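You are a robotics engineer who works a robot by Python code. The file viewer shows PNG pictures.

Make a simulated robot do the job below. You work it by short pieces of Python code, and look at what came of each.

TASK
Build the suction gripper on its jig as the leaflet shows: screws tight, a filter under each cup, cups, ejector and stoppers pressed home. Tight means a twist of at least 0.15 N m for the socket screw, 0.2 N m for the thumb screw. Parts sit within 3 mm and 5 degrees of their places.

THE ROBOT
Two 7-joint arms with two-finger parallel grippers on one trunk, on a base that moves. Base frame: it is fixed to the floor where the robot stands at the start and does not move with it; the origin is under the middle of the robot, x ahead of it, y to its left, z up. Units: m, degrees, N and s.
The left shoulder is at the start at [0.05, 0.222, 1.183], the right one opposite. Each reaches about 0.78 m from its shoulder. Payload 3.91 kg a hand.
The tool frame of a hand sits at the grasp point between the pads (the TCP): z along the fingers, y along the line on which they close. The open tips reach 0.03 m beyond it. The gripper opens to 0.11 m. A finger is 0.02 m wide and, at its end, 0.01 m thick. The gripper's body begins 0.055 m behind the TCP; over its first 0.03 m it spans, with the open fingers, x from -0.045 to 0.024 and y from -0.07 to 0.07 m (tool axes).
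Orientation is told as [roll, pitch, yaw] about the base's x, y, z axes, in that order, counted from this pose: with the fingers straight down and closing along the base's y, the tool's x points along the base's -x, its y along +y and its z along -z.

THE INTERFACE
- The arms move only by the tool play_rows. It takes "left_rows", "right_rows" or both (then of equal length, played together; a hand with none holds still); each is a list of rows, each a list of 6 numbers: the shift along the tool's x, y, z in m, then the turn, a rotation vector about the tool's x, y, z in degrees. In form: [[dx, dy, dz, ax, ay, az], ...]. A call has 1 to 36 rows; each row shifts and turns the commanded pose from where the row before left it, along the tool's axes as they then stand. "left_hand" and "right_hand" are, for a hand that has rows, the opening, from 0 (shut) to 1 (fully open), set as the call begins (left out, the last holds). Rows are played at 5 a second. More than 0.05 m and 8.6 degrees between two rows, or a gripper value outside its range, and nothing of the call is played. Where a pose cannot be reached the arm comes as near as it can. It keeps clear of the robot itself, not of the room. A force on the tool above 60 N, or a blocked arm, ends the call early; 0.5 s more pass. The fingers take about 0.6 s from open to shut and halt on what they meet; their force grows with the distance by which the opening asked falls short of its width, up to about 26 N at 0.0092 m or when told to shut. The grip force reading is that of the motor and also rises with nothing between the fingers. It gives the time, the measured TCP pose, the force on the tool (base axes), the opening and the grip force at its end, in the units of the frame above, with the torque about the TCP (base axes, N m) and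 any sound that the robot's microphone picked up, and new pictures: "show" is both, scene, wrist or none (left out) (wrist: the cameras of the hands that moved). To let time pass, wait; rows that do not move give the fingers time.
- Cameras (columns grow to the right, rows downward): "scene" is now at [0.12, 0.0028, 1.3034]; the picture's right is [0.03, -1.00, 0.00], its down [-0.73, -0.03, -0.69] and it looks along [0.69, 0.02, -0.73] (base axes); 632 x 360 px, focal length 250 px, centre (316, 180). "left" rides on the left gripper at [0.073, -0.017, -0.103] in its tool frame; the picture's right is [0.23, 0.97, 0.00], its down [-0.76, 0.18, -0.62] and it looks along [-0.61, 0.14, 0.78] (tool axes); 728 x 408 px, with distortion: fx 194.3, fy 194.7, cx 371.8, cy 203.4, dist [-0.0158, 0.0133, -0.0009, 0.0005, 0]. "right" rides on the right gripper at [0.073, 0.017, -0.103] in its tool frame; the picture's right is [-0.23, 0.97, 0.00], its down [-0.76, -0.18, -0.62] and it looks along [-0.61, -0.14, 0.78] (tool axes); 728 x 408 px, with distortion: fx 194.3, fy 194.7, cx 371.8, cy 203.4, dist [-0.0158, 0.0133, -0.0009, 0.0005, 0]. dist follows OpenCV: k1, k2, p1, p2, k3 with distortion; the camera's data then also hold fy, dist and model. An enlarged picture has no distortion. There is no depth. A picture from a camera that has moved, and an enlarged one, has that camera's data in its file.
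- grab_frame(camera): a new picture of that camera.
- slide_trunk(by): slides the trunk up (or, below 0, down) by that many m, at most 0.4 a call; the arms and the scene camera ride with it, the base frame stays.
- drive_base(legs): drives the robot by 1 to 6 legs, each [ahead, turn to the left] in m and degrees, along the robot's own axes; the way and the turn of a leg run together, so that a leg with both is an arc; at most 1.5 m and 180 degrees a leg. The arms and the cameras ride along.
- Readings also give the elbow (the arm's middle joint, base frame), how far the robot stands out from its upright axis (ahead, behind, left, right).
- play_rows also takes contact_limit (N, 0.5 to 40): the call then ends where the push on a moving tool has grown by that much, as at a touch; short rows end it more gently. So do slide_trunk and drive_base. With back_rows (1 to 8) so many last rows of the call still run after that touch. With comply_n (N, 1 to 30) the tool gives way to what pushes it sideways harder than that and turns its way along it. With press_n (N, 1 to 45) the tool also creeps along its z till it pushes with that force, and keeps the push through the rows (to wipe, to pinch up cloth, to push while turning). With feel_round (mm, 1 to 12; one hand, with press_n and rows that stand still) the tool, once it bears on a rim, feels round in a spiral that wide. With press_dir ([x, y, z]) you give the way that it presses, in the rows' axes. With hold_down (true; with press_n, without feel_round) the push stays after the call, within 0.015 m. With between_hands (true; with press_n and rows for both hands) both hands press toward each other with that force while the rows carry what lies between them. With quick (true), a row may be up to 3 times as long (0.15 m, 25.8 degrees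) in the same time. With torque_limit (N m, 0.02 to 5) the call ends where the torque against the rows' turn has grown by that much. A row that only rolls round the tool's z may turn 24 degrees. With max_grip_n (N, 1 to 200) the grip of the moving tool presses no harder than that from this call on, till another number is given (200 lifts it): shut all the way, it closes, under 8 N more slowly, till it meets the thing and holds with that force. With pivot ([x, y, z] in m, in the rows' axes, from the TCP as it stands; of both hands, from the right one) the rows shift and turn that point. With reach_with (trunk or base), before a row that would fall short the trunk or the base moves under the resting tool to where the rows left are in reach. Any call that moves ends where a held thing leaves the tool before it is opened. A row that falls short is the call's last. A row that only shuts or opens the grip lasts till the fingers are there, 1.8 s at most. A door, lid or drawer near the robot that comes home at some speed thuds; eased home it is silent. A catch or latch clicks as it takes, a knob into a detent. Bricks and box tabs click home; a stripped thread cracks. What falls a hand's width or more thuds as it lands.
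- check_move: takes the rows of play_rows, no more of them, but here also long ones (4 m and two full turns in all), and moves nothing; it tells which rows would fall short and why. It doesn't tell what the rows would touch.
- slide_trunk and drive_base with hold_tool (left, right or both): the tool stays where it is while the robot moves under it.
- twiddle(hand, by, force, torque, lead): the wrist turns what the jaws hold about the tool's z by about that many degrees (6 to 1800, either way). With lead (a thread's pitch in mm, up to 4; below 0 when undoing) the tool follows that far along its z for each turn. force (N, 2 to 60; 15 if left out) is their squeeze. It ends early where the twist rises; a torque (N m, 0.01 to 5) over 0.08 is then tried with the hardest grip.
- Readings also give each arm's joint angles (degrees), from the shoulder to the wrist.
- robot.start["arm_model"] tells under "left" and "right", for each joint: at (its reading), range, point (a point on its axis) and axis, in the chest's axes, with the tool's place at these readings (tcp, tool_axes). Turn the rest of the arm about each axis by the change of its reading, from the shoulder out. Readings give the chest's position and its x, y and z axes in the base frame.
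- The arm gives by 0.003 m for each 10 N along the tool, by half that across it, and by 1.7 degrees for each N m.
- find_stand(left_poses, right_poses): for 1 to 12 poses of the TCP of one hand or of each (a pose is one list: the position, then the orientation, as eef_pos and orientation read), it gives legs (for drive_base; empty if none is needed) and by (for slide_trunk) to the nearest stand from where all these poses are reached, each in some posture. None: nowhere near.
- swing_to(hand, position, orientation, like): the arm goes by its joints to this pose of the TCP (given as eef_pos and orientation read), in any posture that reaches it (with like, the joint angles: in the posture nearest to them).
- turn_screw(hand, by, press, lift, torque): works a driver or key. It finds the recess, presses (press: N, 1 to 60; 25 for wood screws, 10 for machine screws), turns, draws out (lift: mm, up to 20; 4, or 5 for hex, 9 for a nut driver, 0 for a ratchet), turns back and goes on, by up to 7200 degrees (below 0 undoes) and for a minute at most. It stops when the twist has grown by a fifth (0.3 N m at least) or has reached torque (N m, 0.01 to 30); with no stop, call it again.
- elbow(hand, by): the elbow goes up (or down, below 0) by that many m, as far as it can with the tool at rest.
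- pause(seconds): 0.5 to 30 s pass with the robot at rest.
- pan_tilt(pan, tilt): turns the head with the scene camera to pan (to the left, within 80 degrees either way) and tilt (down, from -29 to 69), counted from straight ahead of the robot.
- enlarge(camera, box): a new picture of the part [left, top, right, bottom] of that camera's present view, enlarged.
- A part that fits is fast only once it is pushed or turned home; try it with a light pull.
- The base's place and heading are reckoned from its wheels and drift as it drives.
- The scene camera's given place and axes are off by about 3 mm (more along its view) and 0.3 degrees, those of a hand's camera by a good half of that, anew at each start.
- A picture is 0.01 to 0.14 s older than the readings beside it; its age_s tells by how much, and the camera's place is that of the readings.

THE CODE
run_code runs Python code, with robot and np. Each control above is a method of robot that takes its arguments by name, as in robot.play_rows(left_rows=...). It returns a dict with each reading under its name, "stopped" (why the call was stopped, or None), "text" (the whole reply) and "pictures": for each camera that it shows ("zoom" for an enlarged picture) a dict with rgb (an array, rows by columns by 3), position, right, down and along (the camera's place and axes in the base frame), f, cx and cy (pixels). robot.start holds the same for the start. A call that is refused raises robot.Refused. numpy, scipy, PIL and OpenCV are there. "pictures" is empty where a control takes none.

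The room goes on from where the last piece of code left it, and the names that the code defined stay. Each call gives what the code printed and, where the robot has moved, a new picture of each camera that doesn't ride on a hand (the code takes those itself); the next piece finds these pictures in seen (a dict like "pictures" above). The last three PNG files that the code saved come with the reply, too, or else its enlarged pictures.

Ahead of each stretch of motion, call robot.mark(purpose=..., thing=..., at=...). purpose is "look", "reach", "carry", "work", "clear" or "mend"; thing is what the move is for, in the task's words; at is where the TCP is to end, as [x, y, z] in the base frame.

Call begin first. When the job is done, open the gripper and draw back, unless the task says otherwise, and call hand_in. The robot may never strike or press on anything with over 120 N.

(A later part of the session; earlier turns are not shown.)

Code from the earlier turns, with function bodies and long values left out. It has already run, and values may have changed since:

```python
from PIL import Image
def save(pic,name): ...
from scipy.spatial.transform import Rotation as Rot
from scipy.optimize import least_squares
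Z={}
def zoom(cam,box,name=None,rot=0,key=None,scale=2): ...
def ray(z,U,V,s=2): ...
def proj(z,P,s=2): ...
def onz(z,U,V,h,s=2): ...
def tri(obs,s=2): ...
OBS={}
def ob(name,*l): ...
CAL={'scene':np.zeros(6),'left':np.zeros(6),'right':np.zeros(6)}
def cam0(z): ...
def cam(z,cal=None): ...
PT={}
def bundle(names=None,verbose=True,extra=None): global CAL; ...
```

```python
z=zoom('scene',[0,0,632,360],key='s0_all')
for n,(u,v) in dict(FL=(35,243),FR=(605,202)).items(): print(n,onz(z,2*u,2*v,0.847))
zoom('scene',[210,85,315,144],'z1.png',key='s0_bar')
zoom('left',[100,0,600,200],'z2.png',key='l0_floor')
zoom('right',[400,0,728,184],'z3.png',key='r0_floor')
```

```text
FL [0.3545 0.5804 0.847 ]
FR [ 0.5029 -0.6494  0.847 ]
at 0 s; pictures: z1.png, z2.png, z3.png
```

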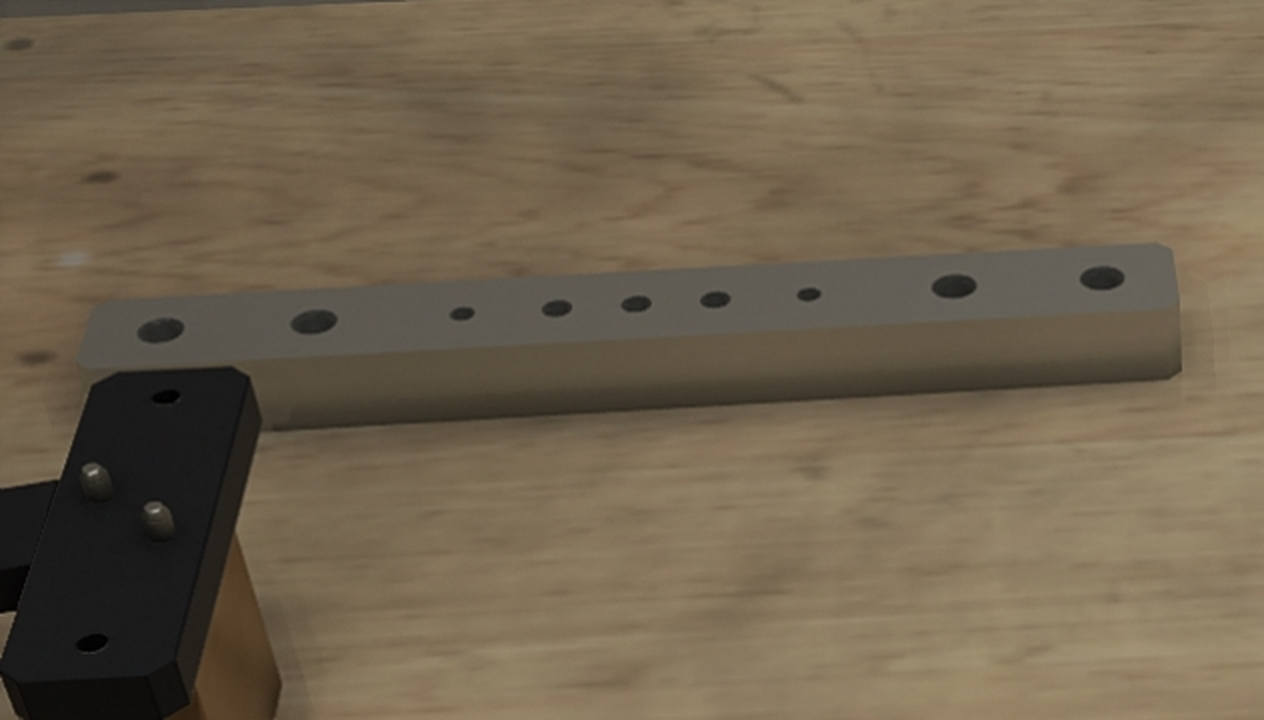

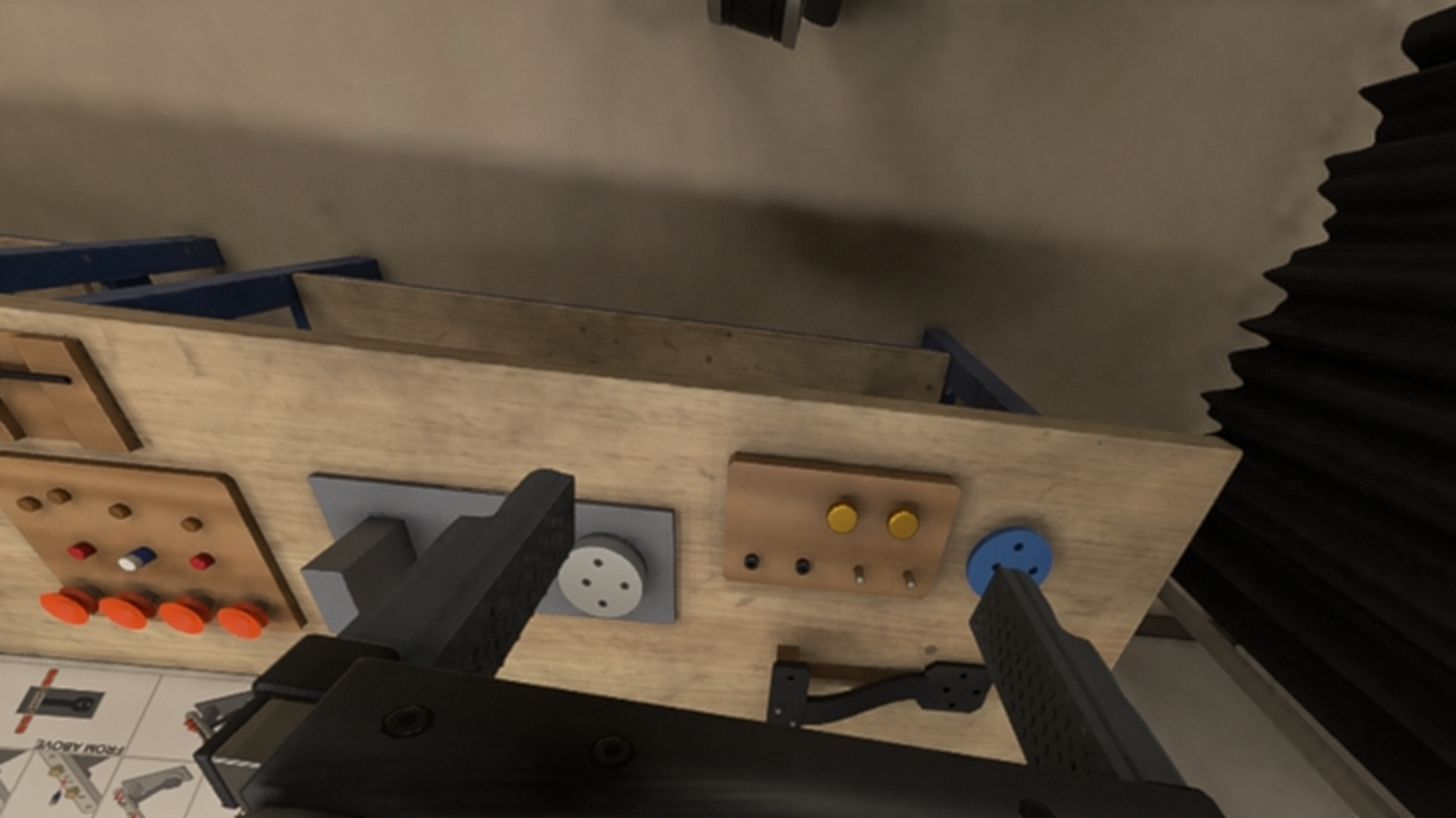

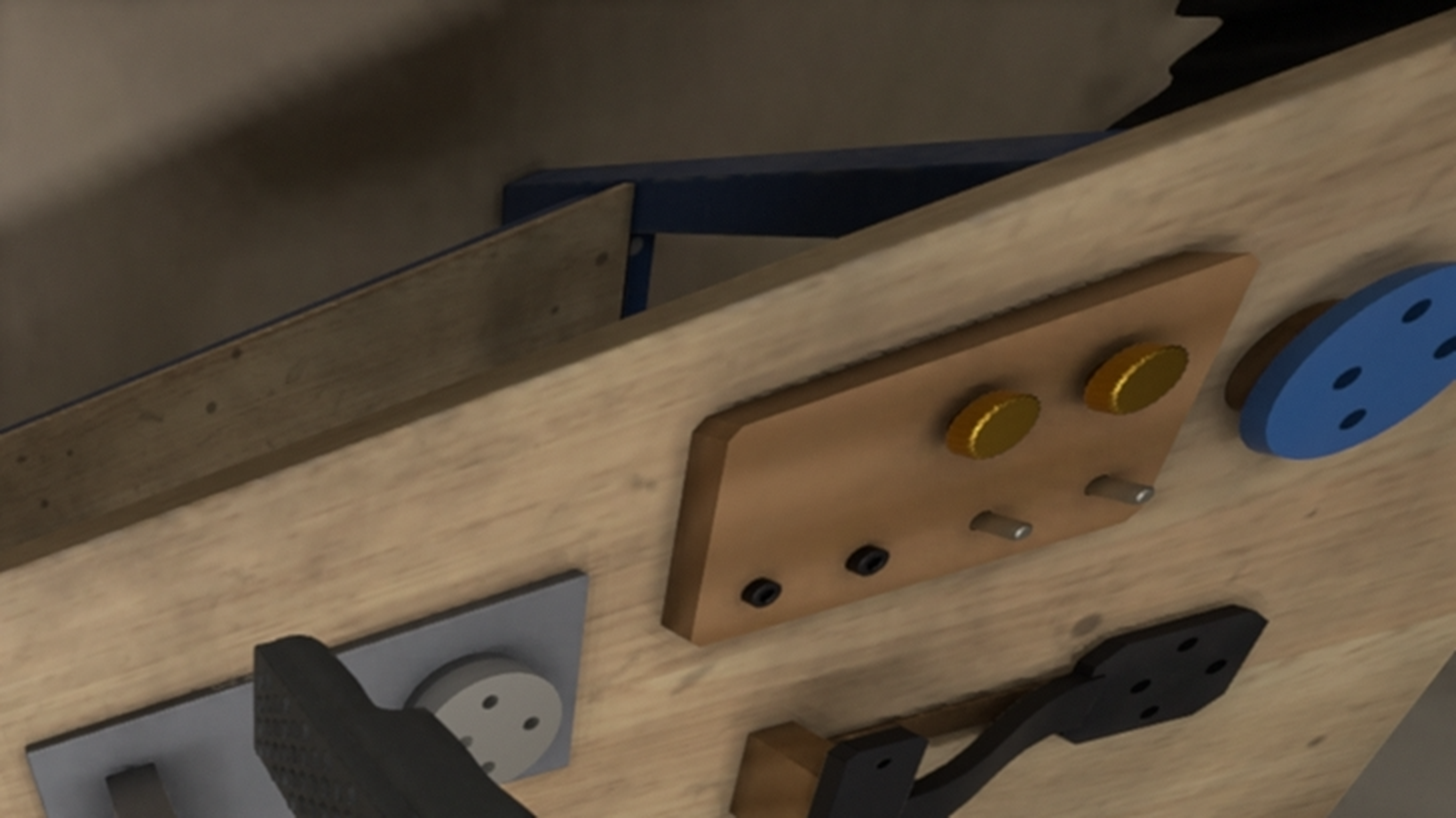

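```python
z=Z['s0_bar']
print('bottom near edge',onz(z,1170,378,0.847),onz(z,300,429,0.847))
for h in (0.867,0.869,0.871,0.873):
    print(h,onz(z,1168,310,h),onz(z,1160,243,h))
barpx=[(161,330),(314,321.5),(462,313.5),(557,308.5),(636,303.5),(715,299.5),(809,294.5),(954,286),(1102,278)]
B=np.array([onz(z,*p,0.871) for p in barpx]); print(B, np.linalg.norm(B-B[4],axis=1))
z=Z['l0_floor']; print('wheel',onz(z,790,48,0.08),onz(z,720,25,0.08), 'shelf',[onz(z,600,312,h) for h in (0.15,0.25)])
zoom('scene',[105,168,165,208],'z1.png',key='s0_sp')
zoom('left',[560,0,728,95])
zoom('left',[300,0,440,60],'z2.png')
zoom('scene',[335,120,400,190],'z3.png',key='s0_post')
```

```text
bottom near edge [0.8366 0.0571 0.847 ] [0.8043 0.2885 0.847 ]
0.867 [0.8382 0.0572 0.867 ] [0.8724 0.0615 0.867 ]
0.869 [0.8349 0.0569 0.869 ] [0.869  0.0612 0.869 ]
0.871 [0.8316 0.0567 0.871 ] [0.8655 0.061  0.871 ]
0.873 [0.8283 0.0564 0.873 ] [0.8621 0.0607 0.873 ]
[[0.813  0.3221 0.871 ]
 [0.8185 0.2827 0.871 ]
 [0.8237 0.2443 0.871 ]
 [0.827  0.2195 0.871 ]
 [0.8301 0.1989 0.871 ]
 [0.8328 0.1781 0.871 ]
 [0.8361 0.1533 0.871 ]
 [0.8417 0.1149 0.871 ]
 [0.847  0.0755 0.871 ]] [0.1244 0.0846 0.0459 0.0209 0.     0.0209 0.046  0.0847 0.1246]
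wheel [0.1129 0.1473 0.08  ] [0.1136 0.0414 0.08  ] shelf [array([ 0.5148, -0.1031,  0.15  ]), array([ 0.4946, -0.0785,  0.25  ])]
at 0 s; pictures: z1.png, z2.png, z3.png
```

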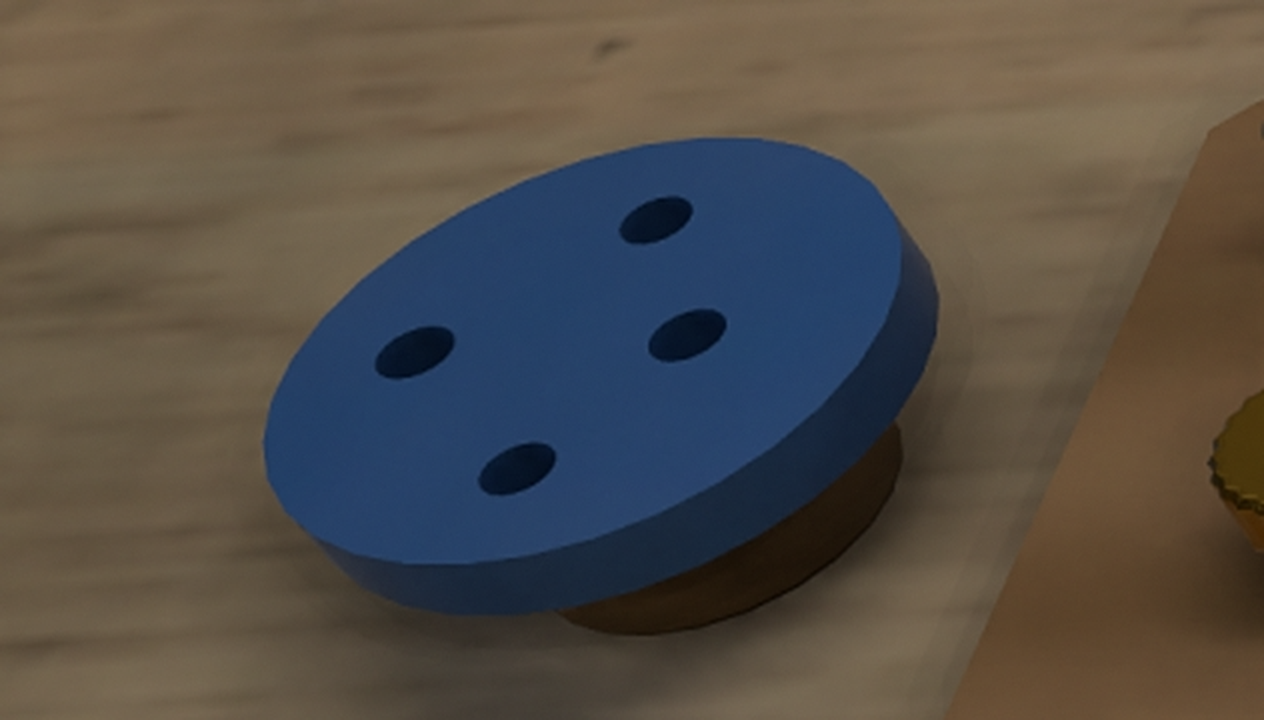

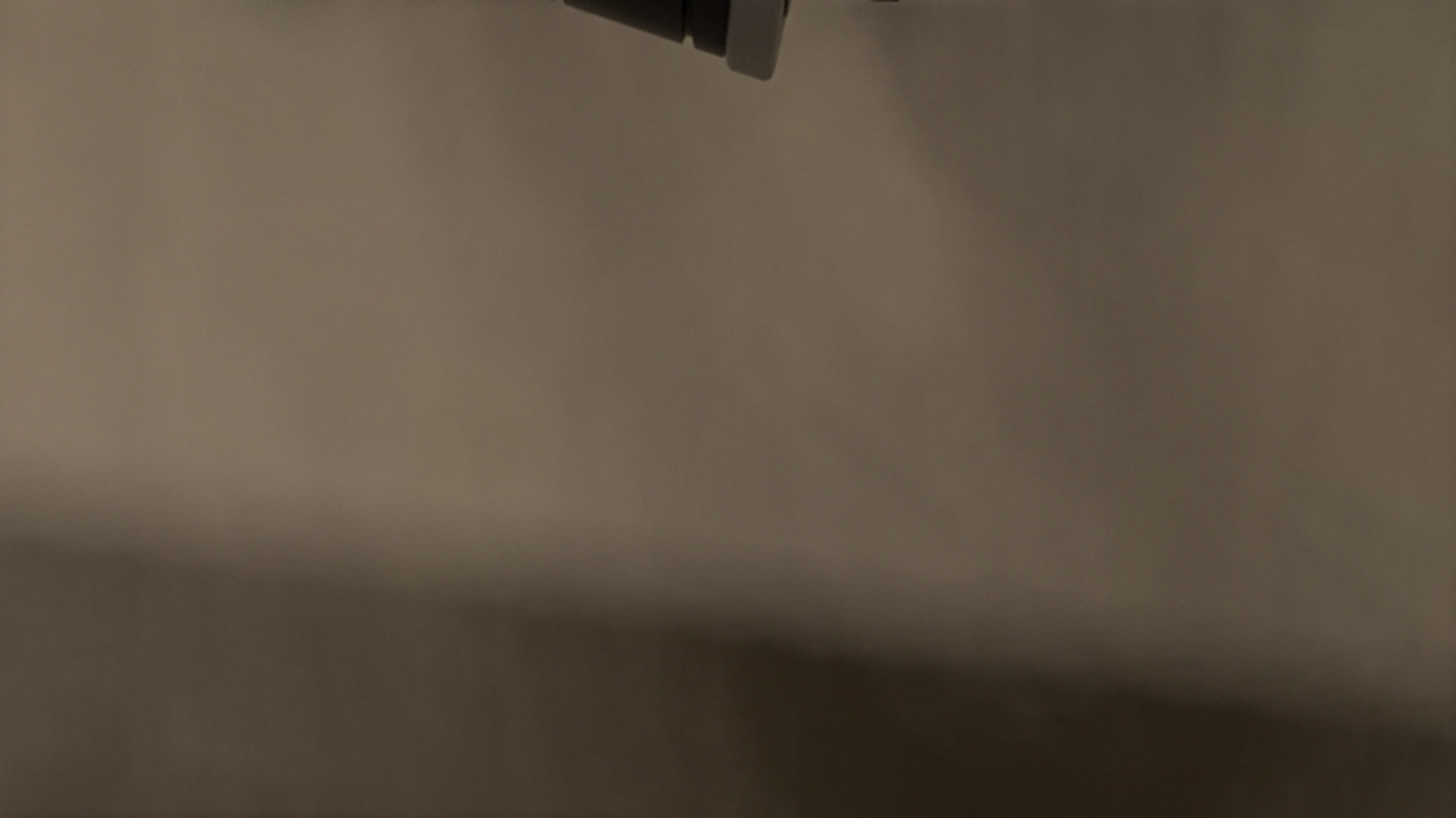

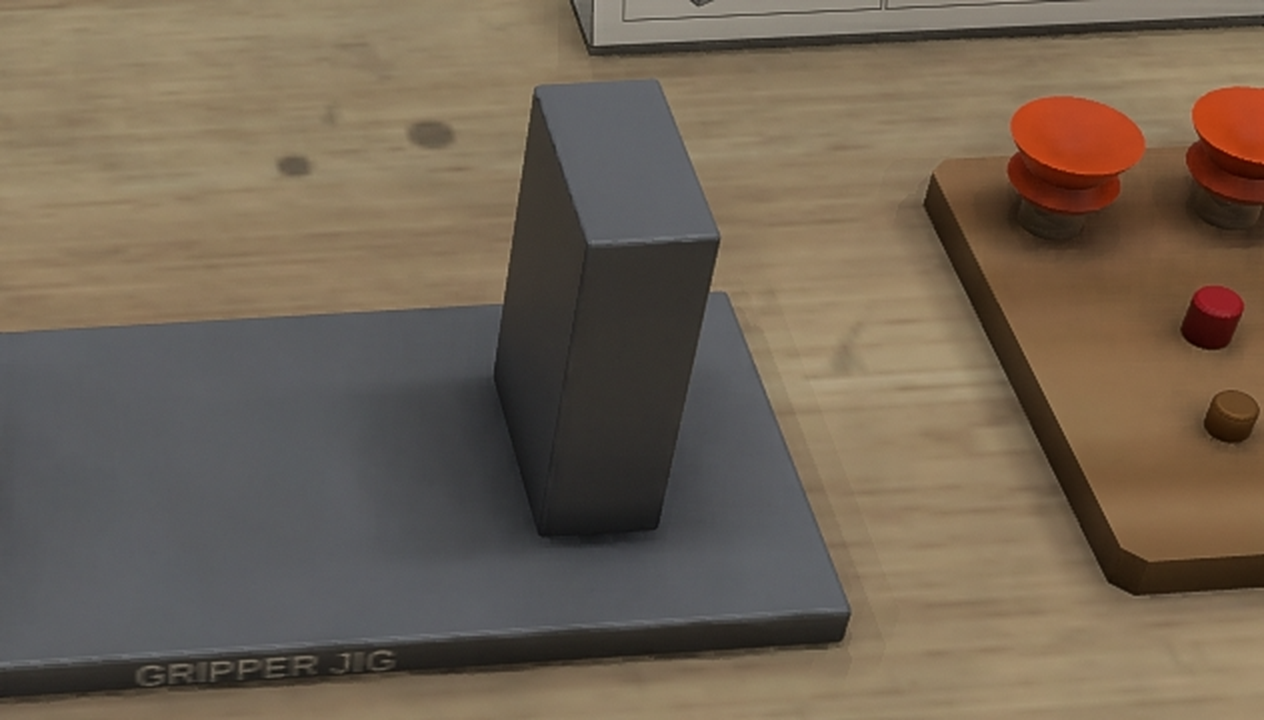

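```python
ob('spN',('s0_sp',517,468),('l0_b',1224,495))
ob('spL',('s0_sp',415,352),('l0_b',1281,589))
ob('spR',('s0_sp',687,335),('r0_b',1352,305))
ob('spF',('s0_sp',656,220),('r0_b',1362,376))
for n in ('spN','spL','spR','spF'): print(n,tri(OBS[n]))
robot.mark(purpose='look',thing='room between base and table')
r=robot.pan_tilt(pan=0,tilt=62)
print(r['text'])
```

```text
spN (array([0.463 , 0.43  , 0.8782]), [0.1, 0.1])
spL (array([0.4817, 0.4538, 0.8778]), [0.04, 0.04])
spR (array([0.4853, 0.4204, 0.8784]), [0.1, 0.1])
spF (array([0.5047, 0.4348, 0.8785]), [0.12, 0.12])
time_s: 1.2
left_eef_pos: [0.3494, 0.2016, 1.2118]
left_orientation: [0.1, 0.0, 0.1]
left_wrist_force: [-0.1, -0.2, 1.1]
left_ft_torque: [-0.01, -0.02, 0.01]
left_finger_gap: 0.1099
left_grasp_force: 0.1
left_joint angles: [-30.8, 133.7, 60.9, 109.2, 131.3, -94.7, 54.3]
left_elbow: [0.1711, 0.425, 1.3674]
right_eef_pos: [0.3642, -0.175, 1.1987]
right_orientation: [0.1, 0.0, -0.1]
right_wrist_force: [0.0, -0.1, 0.7]
right_ft_torque: [0.0, 0.0, 0.03]
right_finger_gap: 0.1101
right_grasp_force: 0.1
right_joint angles: [108.0, 43.6, -70.6, 107.5, -66.0, 115.1, -108.2]
right_elbow: [0.2632, -0.4154, 1.2589]
trunk travel left (down, up): [-0.425, 0.057]
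robot x, y, heading: [0.0007, 0.0007, 0.0]
stands out: [0.409, 0.293, 0.496, 0.482]
chest position: [0.0002, -0.0001, 1.1826]
chest axes: [[1.0, 0.0, 0.0], [0.0, 1.0, 0.0], [0.0, 0.0, 1.0]]
head pan, tilt: [0.0, 62.0]
at 1 s; pictures: scene
```

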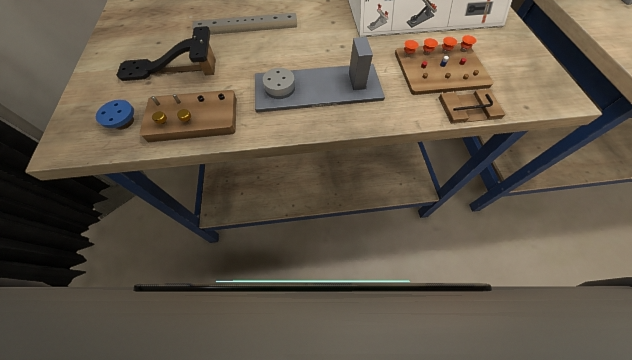

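```python
AM=robot.start['arm_model']
def fk(hand,q):
    m=AM[hand]; R=np.eye(3); t=np.zeros(3); pts=[]
    for i in range(7):
        a=np.array(m['axis'][i]); a=a/np.linalg.norm(a); p=np.array(m['point'][i])
        pts.append(R@p+t)
        Ri=Rot.from_rotvec(a*np.radians(q[i]-m['at'][i])).as_matrix()
        t=t+R@(p-Ri@p); R=R@Ri
    return R@np.array(m['tcp'])+t, R@np.array(m['tool_axes']).T, pts
R0=np.diag([-1.,1,-1])
def ori2R(o): return Rot.from_euler('xyz',o,degrees=True).as_matrix()@R0
def R2ori(R): return Rot.from_matrix(R@R0.T).as_euler('xyz',degrees=True)
def Ryaw(y): return ori2R([0,0,y])
def ik(hand,p,R,q0,w=0.0003):
    rg=np.array(AM[hand]['range']); q0=np.clip(np.array(q0,float),rg[:,0]+.01,rg[:,1]-.01)
    def f(q):
        P,Q,_=fk(hand,q); return np.concatenate([(P-p)*10,Rot.from_matrix(Q@R.T).as_rotvec()*2,w*(q-q0)*0.3])
    s=least_squares(f,q0,bounds=(rg[:,0],rg[:,1]),max_nfev=60); e=f(s.x)
    return s.x,np.linalg.norm(e[:3])*100,np.degrees(np.linalg.norm(e[3:6])/2)
TH=7.1
def tochest(P,stand,zc):
    Rz=Rot.from_euler('z',stand[2],degrees=True).as_matrix()
    return Rz.T@(np.array(P)-np.array([stand[0],stand[1],zc]))
L=[('pinA',[.5136,.3498,.91],0),('fl',[.577,.085,.93],0),('sp',[.484,.432,.90],0),('br',[.655,.365,.90],-90),('br',[.655,.365,.90],90),('brP',[.588,-.005,.96],-90),('brP',[.588,-.005,.96],90),('bar',[.83,.199,.882],-90),('bar',[.83,.199,.882],90),('barP',[.6,-.1,1.0],0),('barP+',[.6,-.1,1.06],0),('thA',[.461,.323,.912],0),('thA+',[.461,.323,1.0],0),('thP',[.645,-.095,1.02],0),('thP2',[.555,-.105,1.02],0)]
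Rr=[('flt1',[.611,-.264,.892],0),('flt4',[.6215,-.389,.892],0),('cup4',[.7145,-.387,.905],90),('cup4',[.7145,-.387,.905],-90),('cup1',[.696,-.238,.905],90),('cup1',[.696,-.238,.905],-90),('far',[.724,-.085,1.02],0),('near',[.476,-.115,1.02],0),('near+',[.476,-.115,1.07],0),('mid',[.6,-.1,1.02],0)]
for stand,zc in (([.259,.016,7.1],1.183),):
  for hand,lst in (('left',L),('right',Rr)):
    for n,P,y in lst:
        q,ep,er=ik(hand,tochest(P,stand,zc),Ryaw(y),AM[hand]['at'])
        print(hand,n,y,q.round(0),round(ep,1),round(er,1),'elbow z',round(fk(hand,q)[2][3][2]+zc,2))
```

```text
left pinA 0 [-56. 105.  32. 133.  79. -67.  56.] 0.0 0.0 elbow z 1.22
left fl 0 [-66. 147.  56. 129.  92. -50.  90.] 56.0 11.7 elbow z 1.28
left sp 0 [-60.  80.  42. 128.  75. -79.  32.] 0.0 0.0 elbow z 1.15
left br -90 [-66. 131.  38. 101. 101. -55. -49.] 0.0 0.0 elbow z 1.25
left br 90 [-64. 132.  35. 101. 103. -53. 130.] 0.0 0.0 elbow z 1.26
left brP -90 [-66. 147.  64. 129.  96. -47.   1.] 102.9 20.8 elbow z 1.28
left brP 90 [-66. 147.  63. 126. 102. -47. 172.] 103.2 21.3 elbow z 1.28
left bar -90 [-66. 147.  42.  94. 109. -38. -43.] 108.9 18.7 elbow z 1.27
left bar 90 [-66. 147.  42.  94. 109. -38. 137.] 108.8 18.7 elbow z 1.27
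left barP 0 [-66. 147.  71. 129. 100. -44.  92.] 158.5 30.2 elbow z 1.28
left barP+ 0 [-66. 147.  79. 126. 105. -50.  91.] 145.0 30.7 elbow z 1.29
left thA 0 [-66.  97.  41. 144.  72. -74.  62.] 3.5 0.9 elbow z 1.19
left thA+ 0 [-66.  94.  67. 144.  95. -90.  57.] 11.7 3.2 elbow z 1.19
left thP 0 [-66. 147.  72. 123. 102. -45.  87.] 157.3 30.9 elbow z 1.28
left thP2 0 [-66. 147.  75. 133. 102. -46.  97.] 152.1 30.2 elbow z 1.28
right flt1 0 [  76.   81.  -98.  126. -105.   74. -132.] 0.0 0.0 elbow z 1.16
right flt4 0 [  80.   94. -101.  113.  -98.   71. -160.] 0.0 0.0 elbow z 1.18
right cup4 90 [ 107.   66. -147.  117. -141.   59. -172.] 81.8 38.5 elbow z 1.21
right cup4 -90 [ 79.  78. -93.  93. -93.  76. -75.] 0.0 0.0 elbow z 1.17
right cup1 90 [ 115.   48. -147.  125. -120.   57. -172.] 46.6 22.7 elbow z 1.25
right cup1 -90 [  75.   66.  -89.  109. -100.   80.  -46.] 0.0 0.0 elbow z 1.15
right far 0 [  89.   40.  -84.  101.  -89.   95. -119.] 0.0 0.0 elbow z 1.18
right near 0 [ 75.  43. -67. 144. -79. 108. -78.] 29.3 7.7 elbow z 1.13
right near+ 0 [ 90.  44. -66. 144. -64. 105. -76.] 22.9 5.5 elbow z 1.19
right mid 0 [ 88.  50. -82. 130. -87.  96. -99.] 0.0 0.0 elbow z 1.18
at 1 s; pictures: none, as the robot has not moved
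```

```python
rng=np.random.default_rng(0)
def margin(hand,q):
    rg=np.array(AM[hand]['range']); return np.minimum(q-rg[:,0],rg[:,1]-q)
def allik(hand,p,R,n=40):
    rg=np.array(AM[hand]['range']); out=[]
    for i in range(n):
        q,ep,er=ik(hand,p,R,rng.uniform(rg[:,0],rg[:,1]),w=0.00003)
        if ep<0.5 and er<0.3: out.append(q)
    return out
stand=[.259,.016,7.1]; zc=1.183
for n,P,y in [L[1],L[0],L[9],L[7]]:
    S=allik('left',tochest(P,stand,zc),Ryaw(y),40)
    S.sort(key=lambda q:-margin('left',q).min())
    print(n,len(S))
    for q in S[:9]: print('  ',q.round(0),margin('left',q).min().round(0),(fk('left',q)[2][3]+[0,0,zc]).round(2))
```

```text
fl 17
   [ 86.  22. -99. 117. -98.  82. -84.] 27.0 [0.33 0.31 1.16]
   [  94.   20. -107.  117.   86.  -75.   96.] 27.0 [0.34 0.31 1.2 ]
   [ 79.  23. -92. 117.  78. -89.  95.] 26.0 [0.33 0.32 1.13]
   [  78.   23.  -91.  117. -102.   90.  -86.] 25.0 [0.33 0.32 1.12]
   [  77.   23.  -90.  117. -103.   91.  -86.] 24.0 [0.33 0.32 1.12]
   [  75.   23.  -88.  117. -104.   93.  -86.] 22.0 [0.32 0.32 1.11]
   [  67.   22.  -80.  117.   71. -100.   92.] 15.0 [0.31 0.31 1.08]
   [  64.   21.  -77.  117.   69. -103.   90.] 12.0 [0.31 0.31 1.06]
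   [  61.   21.  -74.  117.   67. -106.   89.] 9.0 [0.3  0.31 1.05]
pinA 23
   [ 111.   79. -133.  133. -103.   71. -125.] 11.0 [0.12 0.51 1.2 ]
   [ -42.  116.   13.  133.  -97.   54. -122.] 11.0 [0.16 0.49 1.27]
   [  98.   80. -119.  133. -104.   74. -126.] 11.0 [0.12 0.51 1.18]
   [  68.   82.  -87.  133. -105.   79. -127.] 11.0 [0.11 0.51 1.16]
   [  67.   82.  -86.  133. -105.   79. -127.] 11.0 [0.11 0.51 1.16]
   [-38. 135.   1. 133.  89. -35.  60.] 11.0 [0.19 0.43 1.34]
   [-38. 136.   1. 133.  89. -34.  60.] 11.0 [0.2  0.43 1.34]
   [ 75.  82. -94. 133.  75. -78.  53.] 11.0 [0.11 0.51 1.17]
   [  9.  70. -21. 133.  68. -96.  48.] 11.0 [0.09 0.5  1.08]
barP 19
   [ 90. -14. -89.  82. -90.  91. -84.] 9.0 [0.33 0.13 1.18]
   [ 95. -14. -93.  82.  95. -87.  96.] 9.0 [0.33 0.13 1.2 ]
   [ 84. -14. -84.  82.  84. -97.  96.] 9.0 [0.33 0.13 1.16]
   [ 99. -14. -96.  82. 100. -83.  95.] 9.0 [0.33 0.13 1.22]
   [100. -14. -98.  82. -79.  81. -85.] 9.0 [0.33 0.13 1.23]
   [ 103.  -15. -101.   82.  -75.   78.  -86.] 8.0 [0.33 0.13 1.25]
   [  78.  -15.  -78.   82.   76. -103.   95.] 8.0 [0.33 0.12 1.13]
   [  78.  -15.  -78.   82.   76. -104.   94.] 8.0 [0.33 0.12 1.13]
   [  76.  -16.  -76.   82.   74. -105.   94.] 7.0 [0.32 0.12 1.12]
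bar 19
   [ 79.   9. -91.  42. -95.  80. 123.] 32.0 [0.34 0.25 1.12]
   [ 79.   9. -91.  42.  84. -80. -57.] 32.0 [0.34 0.25 1.12]
   [ 76.   9. -84.  42.  78. -82. -57.] 32.0 [0.34 0.25 1.11]
   [  75.    9.  -81.   42. -104.   83.  123.] 32.0 [0.34 0.25 1.11]
   [  86.    8. -112.   42.  -75.   72.  122.] 31.0 [0.35 0.24 1.16]
   [  87.    7. -115.   42.  107.  -71.  -58.] 30.0 [0.35 0.24 1.16]
   [ 72.   8. -73.  42.  67. -86. -58.] 29.0 [0.34 0.25 1.1 ]
   [  70.    7.  -65.   42. -120.   89.  120.] 26.0 [0.33 0.24 1.09]
   [ 69.   7. -61.  42.  57. -90. -60.] 25.0 [0.33 0.24 1.08]
at 1 s; pictures: none, as the robot has not moved
```

```python
for q4 in (2,20,30,130,140,144):
    q=np.array(AM['left']['at']);q[3]=q4; pts=fk('left',q)[2]; print(q4,np.linalg.norm(pts[5]-pts[1]).round(3))
def ikm(hand,p,R,q0):
    rg=np.array(AM[hand]['range']); mid=rg.mean(1); half=(rg[:,1]-rg[:,0])/2
    def f(q):
        P,Q,_=fk(hand,q); return np.concatenate([(P-p)*100,Rot.from_matrix(Q@R.T).as_rotvec()*20,0.02*((q-mid)/half)**4])
    s=least_squares(f,np.clip(q0,rg[:,0]+.1,rg[:,1]-.1),bounds=(rg[:,0],rg[:,1]),max_nfev=40); e=f(s.x)
    return s.x,np.linalg.norm(e[:3])*10
QL=np.array([85,40,-95,115,80,-80,70.]); QR=np.array([85,60,-90,120,-90,85,-110.])
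L2=[('thA',[.461,.323,.912],7),('thB',[.468,.273,.912],7),('thB+',[.468,.273,.96],7),('sp',[.484,.432,.90],7),('bar',[.83,.199,.882],-83),('barP',[.6,-.1,1.0],7),('thP',[.645,-.095,1.02],7),('brP',[.588,-.005,.96],-83)]
R2=[('flt4',[.6215,-.389,.892],7),('cup4',[.7145,-.387,.905],-83),('near',[.476,-.115,1.02],7),('near+',[.476,-.115,1.06],7),('far',[.724,-.085,1.02],7)]
for stand in ([.225,0,0],[.21,-.011,-6],[.2,-.02,-4],[.22,-.06,0],[.21,-.06,-4]):
  for zc in (1.183,):
    print(stand,zc)
    for hand,lst,q0 in (('left',L2,QL),('right',R2,QR)):
        s=''
        for n,P,y in lst:
            q,ep=ikm(hand,tochest(P,stand,zc),Ryaw(y-stand[2]),q0); m=margin(hand,q)
            s+=f'{n}:j{m.argmin()+1} {m.min():.0f}'+(f' ERR{ep:.0f}' if ep>1 else '')+' | '
        print('  ',s)
```

```text
2 0.586
20 0.584
30 0.576
130 0.284
140 0.238
144 0.219
[0.225, 0, 0] 1.183
   thA:j4 2 | thB:j4 0 ERR2 | thB+:j4 0 ERR9 | sp:j4 20 | bar:j4 36 | barP:j2 20 | thP:j2 19 | brP:j6 33 | 
   flt4:j7 14 | cup4:j6 36 | near:j4 2 | near+:j4 4 | far:j6 27 | 
[0.21, -0.011, -6] 1.183
   thA:j4 2 | thB:j4 0 ERR3 | thB+:j4 0 ERR10 | sp:j4 22 | bar:j6 37 | barP:j6 28 | thP:j6 27 | brP:j4 35 | 
   flt4:j7 13 | cup4:j6 36 | near:j4 11 | near+:j4 12 | far:j6 24 | 
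[0.2, -0.02, -4] 1.183
   thA:j4 6 | thB:j4 2 | thB+:j4 0 | sp:j4 25 | bar:j4 29 | barP:j6 28 | thP:j6 26 | brP:j6 35 | 
   flt4:j7 15 | cup4:j6 36 | near:j4 12 | near+:j4 14 | far:j6 24 | 
[0.22, -0.06, 0] 1.183
   thA:j4 9 | thB:j4 5 | thB+:j4 2 | sp:j4 31 | bar:j4 32 | barP:j6 31 | thP:j6 25 | brP:j4 32 | 
   flt4:j7 25 | cup4:j6 36 | near:j4 10 | near+:j4 12 | far:j6 26 | 
[0.21, -0.06, -4] 1.183
   thA:j4 9 | thB:j4 4 | thB+:j4 2 | sp:j4 31 | bar:j4 36 | barP:j6 27 | thP:j6 26 | brP:j4 30 | 
   flt4:j7 23 | cup4:j6 37 | near:j4 15 | near+:j4 17 | far:j6 26 |
at 1 s; pictures: none, as the robot has not moved
```

```python
def endp(legs):
    x=y=h=0
    for d,t in legs:
        t=np.radians(t); c=d*np.sinc(t/2/np.pi); x+=c*np.cos(h+t/2); y+=c*np.sin(h+t/2); h+=t
    return np.array([x,y,np.degrees(h)])
s=least_squares(lambda v:(endp([[v[0],v[1]],[v[0],v[2]]])-[.205,-.06,-4])*[100,100,1],[.11,-25,20]).x
legs=[[round(s[0],4),round(s[1],1)],[round(s[0],4),round(s[2],1)]]; print(legs,endp(legs))
CAL0={k:v.copy() for k,v in CAL.items()}; PT0={k:v.copy() for k,v in PT.items()}; OBS0={k:list(v) for k,v in OBS.items()}
for n in ('spN','spL','spR','spF'): PT0[n]=tri(OBS[n])[0]
robot.mark(purpose='reach',thing='stand at the table for the jig and its parts',at=[0.567,0.117,1.212])
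r=robot.drive_base(legs=[[float(a),float(b)] for a,b in legs]); print(r['text'])
```

```text
[[np.float64(0.1079), np.float64(-30.6)], [np.float64(0.1079), np.float64(26.6)]] [ 0.2049 -0.0599 -4.    ]
time_s: 8.6
left_eef_pos: [0.5602, 0.0968, 1.213]
left_orientation: [0.0, 0.0, -7.5]
left_wrist_force: [-0.1, 1.1, -0.1]
left_ft_torque: [0.0, 0.01, 0.01]
left_finger_gap: 0.1099
left_grasp_force: 0.0
left_joint angles: [-30.7, 133.7, 60.9, 109.2, 131.3, -94.7, 54.3]
left_elbow: [0.4131, 0.3412, 1.3667]
right_eef_pos: [0.5238, -0.2788, 1.1995]
right_orientation: [0.1, 0.0, -7.7]
right_wrist_force: [-0.2, 0.2, -0.6]
right_ft_torque: [-0.02, -0.04, 0.03]
right_finger_gap: 0.1101
right_grasp_force: 0.1
right_joint angles: [107.9, 43.6, -70.5, 107.5, -66.0, 115.1, -108.2]
right_elbow: [0.3948, -0.5013, 1.2601]
trunk travel left (down, up): [-0.425, 0.057]
robot x, y, heading: [0.1866, -0.0542, -7.5]
stands out: [0.409, 0.293, 0.496, 0.481]
chest position: [0.1859, -0.0567, 1.1823]
chest axes: [[0.9911, -0.1328, 0.0], [0.1328, 0.9911, 0.0], [0.0, 0.0, 1.0]]
head pan, tilt: [0.0, 62.0]
stops so far: 1
stopped in leg 2: the robot was blocked (the scanner: something stands in the base's way); the commanded pose is now the measured one
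at 9 s; pictures: scene
```

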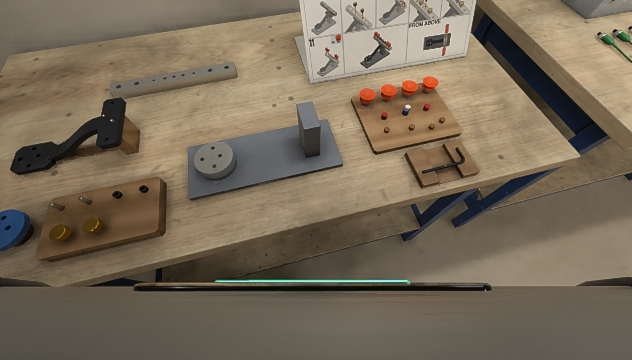

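```python
from scipy.ndimage import map_coordinates, gaussian_filter, gaussian_filter1d
from PIL import ImageDraw
for k in Z: Z[k]['ep']=0
ST=r
def frame(c):
    z=dict(robot.grab_frame(camera=c)['pictures'][c]); z['cam']=c; return z
NZ=[0]
def look(c,P,w=None,key=None,fr=None):
    fr=fr or frame(c); p,R=cam(fr); q=(np.asarray(P)-p)@R
    x,y=q[0]/q[2],q[1]/q[2]
    if 'dist' in fr:
        k1,k2,p1,p2,_=fr['dist']; r2=x*x+y*y; s=1+k1*r2+k2*r2*r2; x,y=x*s,y*s
    u,v=x*fr['f']+fr['cx'],y*fr['f']+fr['cy']; H,W=fr['rgb'].shape[:2]
    wp=W/6 if w is None else min(W,w/q[2]*fr['f']); hp=wp*H/W
    u=np.clip(u,wp/2,W-wp/2); v=np.clip(v,hp/2,H-hp/2)
    NZ[0]+=1; key=key or f'{c[0]}{NZ[0]}'
    z=zoom(c,[u-wp/2,v-hp/2,u+wp/2,v+hp/2],key=key); z['key']=key; z['ep']=1
    return z
def circ(P,r,n=72,ax=None):
    a=np.linspace(0,2*np.pi,n,endpoint=False); e1,e2=(np.array([1.,0,0]),np.array([0,1.,0])) if ax is None else (ax[:,0],ax[:,1])
    return np.asarray(P)+np.multiply.outer(np.cos(a),e1)*r+np.multiply.outer(np.sin(a),e2)*r
def fitc(z,P,r,pol=1,search=0.004,band=0.0009,arc=None,fixr=False,ch=None,ax=None):
    """fit a level circle near P; pol=1: darker inside, -1: brighter inside, 0: any colour edge"""
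    rgb=np.asarray(z['rgb']).astype(float)
    if pol==0: G=[gaussian_filter(rgb[...,i],0.8) for i in range(3)]
    else: G=[gaussian_filter(np.log(8+(rgb.mean(2) if ch is None else rgb@np.array(ch,float)).clip(0)),0.8)]
    a=np.linspace(0,2*np.pi,90,endpoint=False)
    if arc is not None: a=np.radians(np.linspace(arc[0],arc[1],70))
    e1,e2=(np.array([1.,0,0]),np.array([0,1.,0])) if ax is None else (ax[:,0],ax[:,1])
    D=np.outer(np.cos(a),e1)+np.outer(np.sin(a),e2); P=np.array(P,float)
    def samp(X):
        uv=proj(z,X,1)-0.5; return np.stack([map_coordinates(g,[uv[...,1],uv[...,0]],order=1,mode='nearest') for g in G],-1)
    def edge(d): return np.linalg.norm(d,axis=-1) if pol==0 else pol*d[...,0]
    if search>0:
        g=np.arange(-search,search+1e-9,max(0.00025,search/16)); O=(g[:,None,None]*e1+g[None,:,None]*e2).reshape(-1,3)
        dd=max(0.0004,search/14)
        sc=np.sqrt(np.clip(edge(samp(P+O[:,None]+D*(r+dd))-samp(P+O[:,None]+D*(r-dd))),0,None)).mean(1); P=P+O[sc.argmax()]
    for it in range(3):
        t=np.linspace(-band,band,41); X=P+D[:,None]*(r+t)[None,:,None]
        e=edge(np.gradient(gaussian_filter1d(samp(X),1.2,axis=1),axis=1)); i=e[:,1:-1].argmax(1)+1; j=np.arange(len(a))
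        den=e[j,i-1]-2*e[j,i]+e[j,i+1]; sub=np.clip(0.5*(e[j,i-1]-e[j,i+1])/np.where(abs(den)<1e-12,-1e-12,den),-1,1)
        rr=r+t[i]+sub*(t[1]-t[0]); w=np.clip(e[j,i]/np.percentile(e[j,i],60),0,1); pts=np.stack([np.cos(a),np.sin(a)],1)*rr[:,None]
        f=lambda v:(np.linalg.norm(pts-v[:2],axis=1)-(r if fixr else v[2]))*w*1000
        s=least_squares(f,[0,0,r],loss='cauchy',f_scale=0.1,x_scale=1e-3); P=P+s.x[0]*e1+s.x[1]*e2; r=r if fixr else s.x[2]; band*=0.8
    z.setdefault('draw',[]).append(circ(P,r,ax=ax))
    return P,r,float(np.median(abs(f(s.x))))
def meas(z,name,r,P=None,add=True,**kw):
    P0=PT[name] if P is None else P
    Q,rr,e=fitc(z,P0,r,**kw); uv=proj(z,Q)
    if add: OBS[name]=[o for o in OBS.get(name,[]) if o[0]!=z['key']]+[(z['key'],*uv)]
    print(name,z['key'],Q,'d',((Q-P0)*1000).round(2),'r %.2f e %.2f'%(rr*1000,e)); return Q
def show(z,name,pts=(),gain=1.0,gamma=1.0,lines=()):
    a=np.asarray(z['rgb']).astype(float)/255; a=(np.clip(a*gain,0,1)**gamma*255).astype(np.uint8)
    im=Image.fromarray(a); im=im.resize((im.width*2,im.height*2),Image.LANCZOS); d=ImageDraw.Draw(im)
    for c in z.get('draw',[]):
        for u,v in proj(z,c)[::2]: d.point((u,v),fill=(0,255,0)); d.point((u+1,v),fill=(0,255,0))
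    for L_ in lines: d.line([tuple(p) for p in proj(z,np.array(L_))],fill=(0,255,255))
    for P in pts:
        u,v=proj(z,P); d.line([u-6,v,u+6,v],fill=(255,0,255)); d.line([u,v-6,u,v+6],fill=(255,0,255))
    im.save(name)
for n in ('spN','spL','spR','spF'): PT[n]=PT0[n]
z=look('scene',PT['fR']); [meas(z,n,0.0046,add=False,search=0.008) for n in ('fN','fF','fL','fR')]; show(z,'z1.png',[PT[n] for n in ('fN','fF','fL','fR')]); zs=z
save(frame('left'),'z2.png'); save(frame('right'),'z3.png')
```

```text
fN s1 [0.5507 0.0829 0.8869] d [-4.94  0.42  0.  ] r 4.09 e 0.03
fF s1 [0.5926 0.088  0.8868] d [-4.89  0.48  0.  ] r 4.07 e 0.04
fL s1 [0.5691 0.1063 0.8869] d [-4.92  0.43  0.  ] r 4.10 e 0.03
fR s1 [0.5732 0.0736 0.8868] d [-4.92  0.56  0.  ] r 4.09 e 0.03
at 9 s; pictures: z1.png, z2.png, z3.png
```

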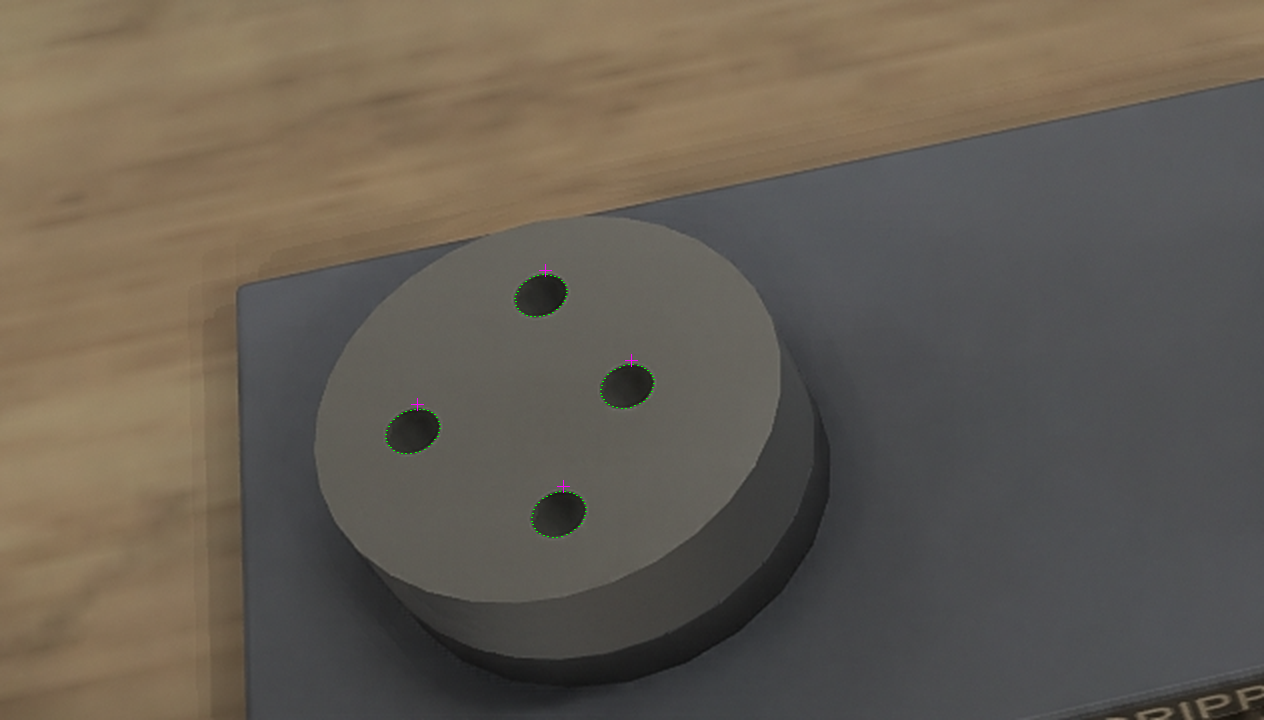

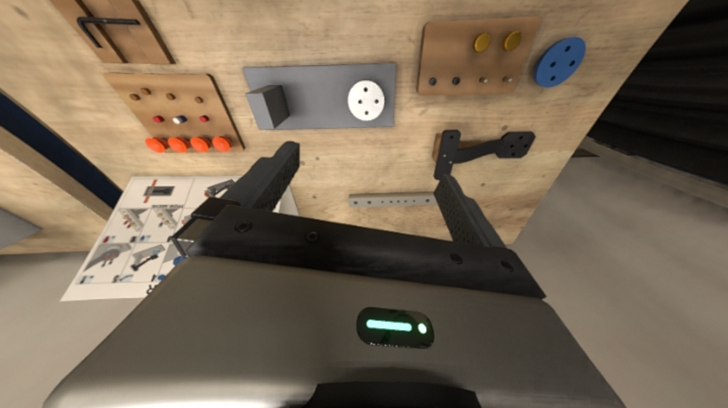

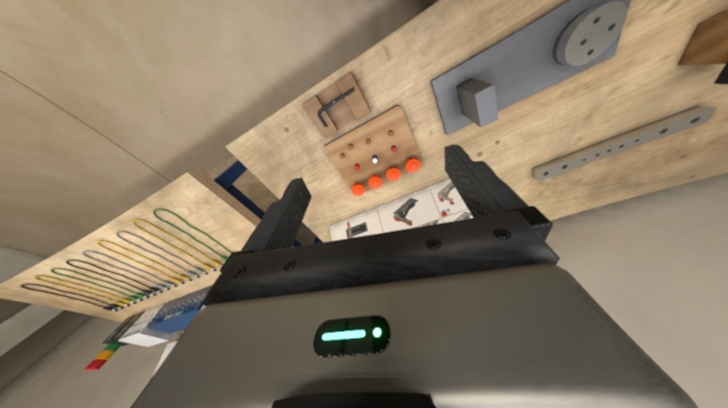

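```python
bn=[f'b{i}' for i in range(9)]; br_=[.006,.006,.0032,.0041,.0041,.0041,.0032,.006,.006]
for n,p in zip(bn,barpx): PT[n]=onz(Z['s0_bar'],*p,0.868)
RAD=dict(fN=.0041,fF=.0041,fL=.0041,fR=.0041,spN=.0045,spF=.0045,spL=.0045,spR=.0045,aN=.0043,aF=.0043,aL=.0045,aR=.0045,hN=.003,hF=.003,**dict(zip(bn,br_)))
FL=['fN','fF','fL','fR']; SP=['spN','spF','spL','spR']; AP=['aN','aF','aL','aR']
# start pictures again, by the fitter
for k,ns in (('s0_fl',FL),('l0_fl',FL),('r0_fl',['fN','fL']),('s0_sp',SP),('l0_b',['spN','spL']),('r0_b',['spR','spF']),('s0_a',AP+['hN','hF']),('l0_a',AP+['hN']),('r0_a',AP+['hN','hF']),('s0_bar',bn)):
    Z[k]['key']=k
    for n in ns: meas(Z[k],n,RAD[n],search=0.0015)
```

```text
fN s0_fl [0.5553 0.0825 0.8869] d [-0.37  0.01  0.  ] r 4.01 e 0.04
fF s0_fl [0.5973 0.0876 0.8868] d [-0.18  0.04  0.  ] r 4.01 e 0.05
fL s0_fl [0.5737 0.1059 0.8869] d [-0.28  0.02  0.  ] r 4.03 e 0.03
fR s0_fl [0.5779 0.0731 0.8868] d [-0.24  0.07  0.  ] r 4.01 e 0.04
fN l0_fl [0.5558 0.0824 0.8869] d [ 0.13 -0.04  0.  ] r 4.03 e 0.04
fF l0_fl [0.5977 0.0875 0.8868] d [ 0.21 -0.04  0.  ] r 4.00 e 0.04
fL l0_fl [0.5741 0.1059 0.8869] d [ 0.15 -0.03  0.  ] r 3.98 e 0.04
fR l0_fl [0.5783 0.073  0.8868] d [0.17 0.01 0.  ] r 4.02 e 0.04
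fN r0_fl [0.556  0.0826 0.8869] d [0.28 0.19 0.  ] r 4.04 e 0.04
fL r0_fl [0.5743 0.1061 0.8869] d [0.32 0.19 0.  ] r 4.04 e 0.04
spN s0_sp [0.4629 0.4298 0.8782] d [-0.09 -0.22  0.  ] r 4.15 e 0.03
spF s0_sp [0.5045 0.4346 0.8785] d [-0.23 -0.22  0.  ] r 4.14 e 0.05
spL s0_sp [0.4816 0.4537 0.8778] d [-0.07 -0.08  0.  ] r 4.35 e 0.04
spR s0_sp [0.4852 0.4202 0.8784] d [-0.17 -0.2   0.  ] r 4.36 e 0.05
spN l0_b [0.4631 0.4302 0.8782] d [0.1  0.19 0.  ] r 3.98 e 0.07
spL l0_b [0.4818 0.454  0.8778] d [0.08 0.23 0.  ] r 4.16 e 0.06
spR r0_b [0.4857 0.4209 0.8784] d [0.41 0.55 0.  ] r 4.24 e 0.12
spF r0_b [0.5051 0.4353 0.8785] d [0.39 0.54 0.  ] r 4.01 e 0.12
aN s0_a [0.6213 0.4539 0.8624] d [-0.17 -0.22  0.  ] r 4.07 e 0.07
aF s0_a [0.663  0.4591 0.8624] d [-0.28 -0.19  0.  ] r 4.02 e 0.10
aL s0_a [0.6395 0.4773 0.8625] d [-0.3  -0.29  0.  ] r 4.29 e 0.10
aR s0_a [0.6437 0.4446 0.8624] d [-0.28 -0.21  0.  ] r 4.27 e 0.12
hN s0_a [0.6189 0.267  0.9177] d [-0.11 -0.08  0.  ] r 2.92 e 0.09
hF s0_a [0.7114 0.2786 0.917 ] d [-0.21 -0.43  0.  ] r 2.88 e 0.09
aN l0_a [0.6216 0.4544 0.8624] d [0.17 0.24 0.  ] r 3.97 e 0.08
aF l0_a [0.6634 0.4595 0.8624] d [0.15 0.2  0.  ] r 3.97 e 0.06
aL l0_a [0.6399 0.4778 0.8625] d [0.13 0.23 0.  ] r 4.16 e 0.07
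aR l0_a [0.644  0.445  0.8624] d [0.07 0.12 0.  ] r 4.15 e 0.06
hN l0_a [0.6192 0.267  0.9177] d [ 0.15 -0.02  0.  ] r 2.90 e 0.08
aN r0_a [0.6219 0.4545 0.8624] d [0.42 0.36 0.  ] r 4.05 e 0.13
aF r0_a [0.6637 0.4595 0.8624] d [0.4  0.27 0.  ] r 4.05 e 0.13
aL r0_a [0.6403 0.4779 0.8625] d [0.47 0.31 0.  ] r 4.20 e 0.15
aR r0_a [0.6443 0.4452 0.8624] d [0.31 0.33 0.  ] r 4.20 e 0.12
hN r0_a [0.6196 0.2672 0.9177] d [0.55 0.15 0.  ] r 2.75 e 0.16
hF r0_a [0.7118 0.2793 0.917 ] d [0.21 0.24 0.  ] r 2.74 e 0.16
b0 s0_bar [0.8175 0.3242 0.868 ] d [-0.35 -0.12  0.  ] r 5.94 e 0.11
b1 s0_bar [0.823  0.2846 0.868 ] d [-0.29 -0.08  0.  ] r 5.89 e 0.11
b2 s0_bar [0.8283 0.2458 0.868 ] d [-0.27 -0.2   0.  ] r 3.00 e 0.17
b3 s0_bar [0.8318 0.221  0.868 ] d [-0.05 -0.02  0.  ] r 3.90 e 0.11
b4 s0_bar [0.8347 0.2001 0.868 ] d [-0.35 -0.14  0.  ] r 3.85 e 0.12
b5 s0_bar [0.8375 0.1792 0.868 ] d [-0.27 -0.16  0.  ] r 3.85 e 0.11
b6 s0_bar [0.841  0.1544 0.868 ] d [-0.07  0.01  0.  ] r 3.01 e 0.13
b7 s0_bar [0.8464 0.1157 0.868 ] d [-0.26 -0.08  0.  ] r 5.90 e 0.11
b8 s0_bar [0.8519 0.0759 0.868 ] d [-0.16 -0.08  0.  ] r 5.91 e 0.08
at 9 s; pictures: none, as the robot has not moved
```

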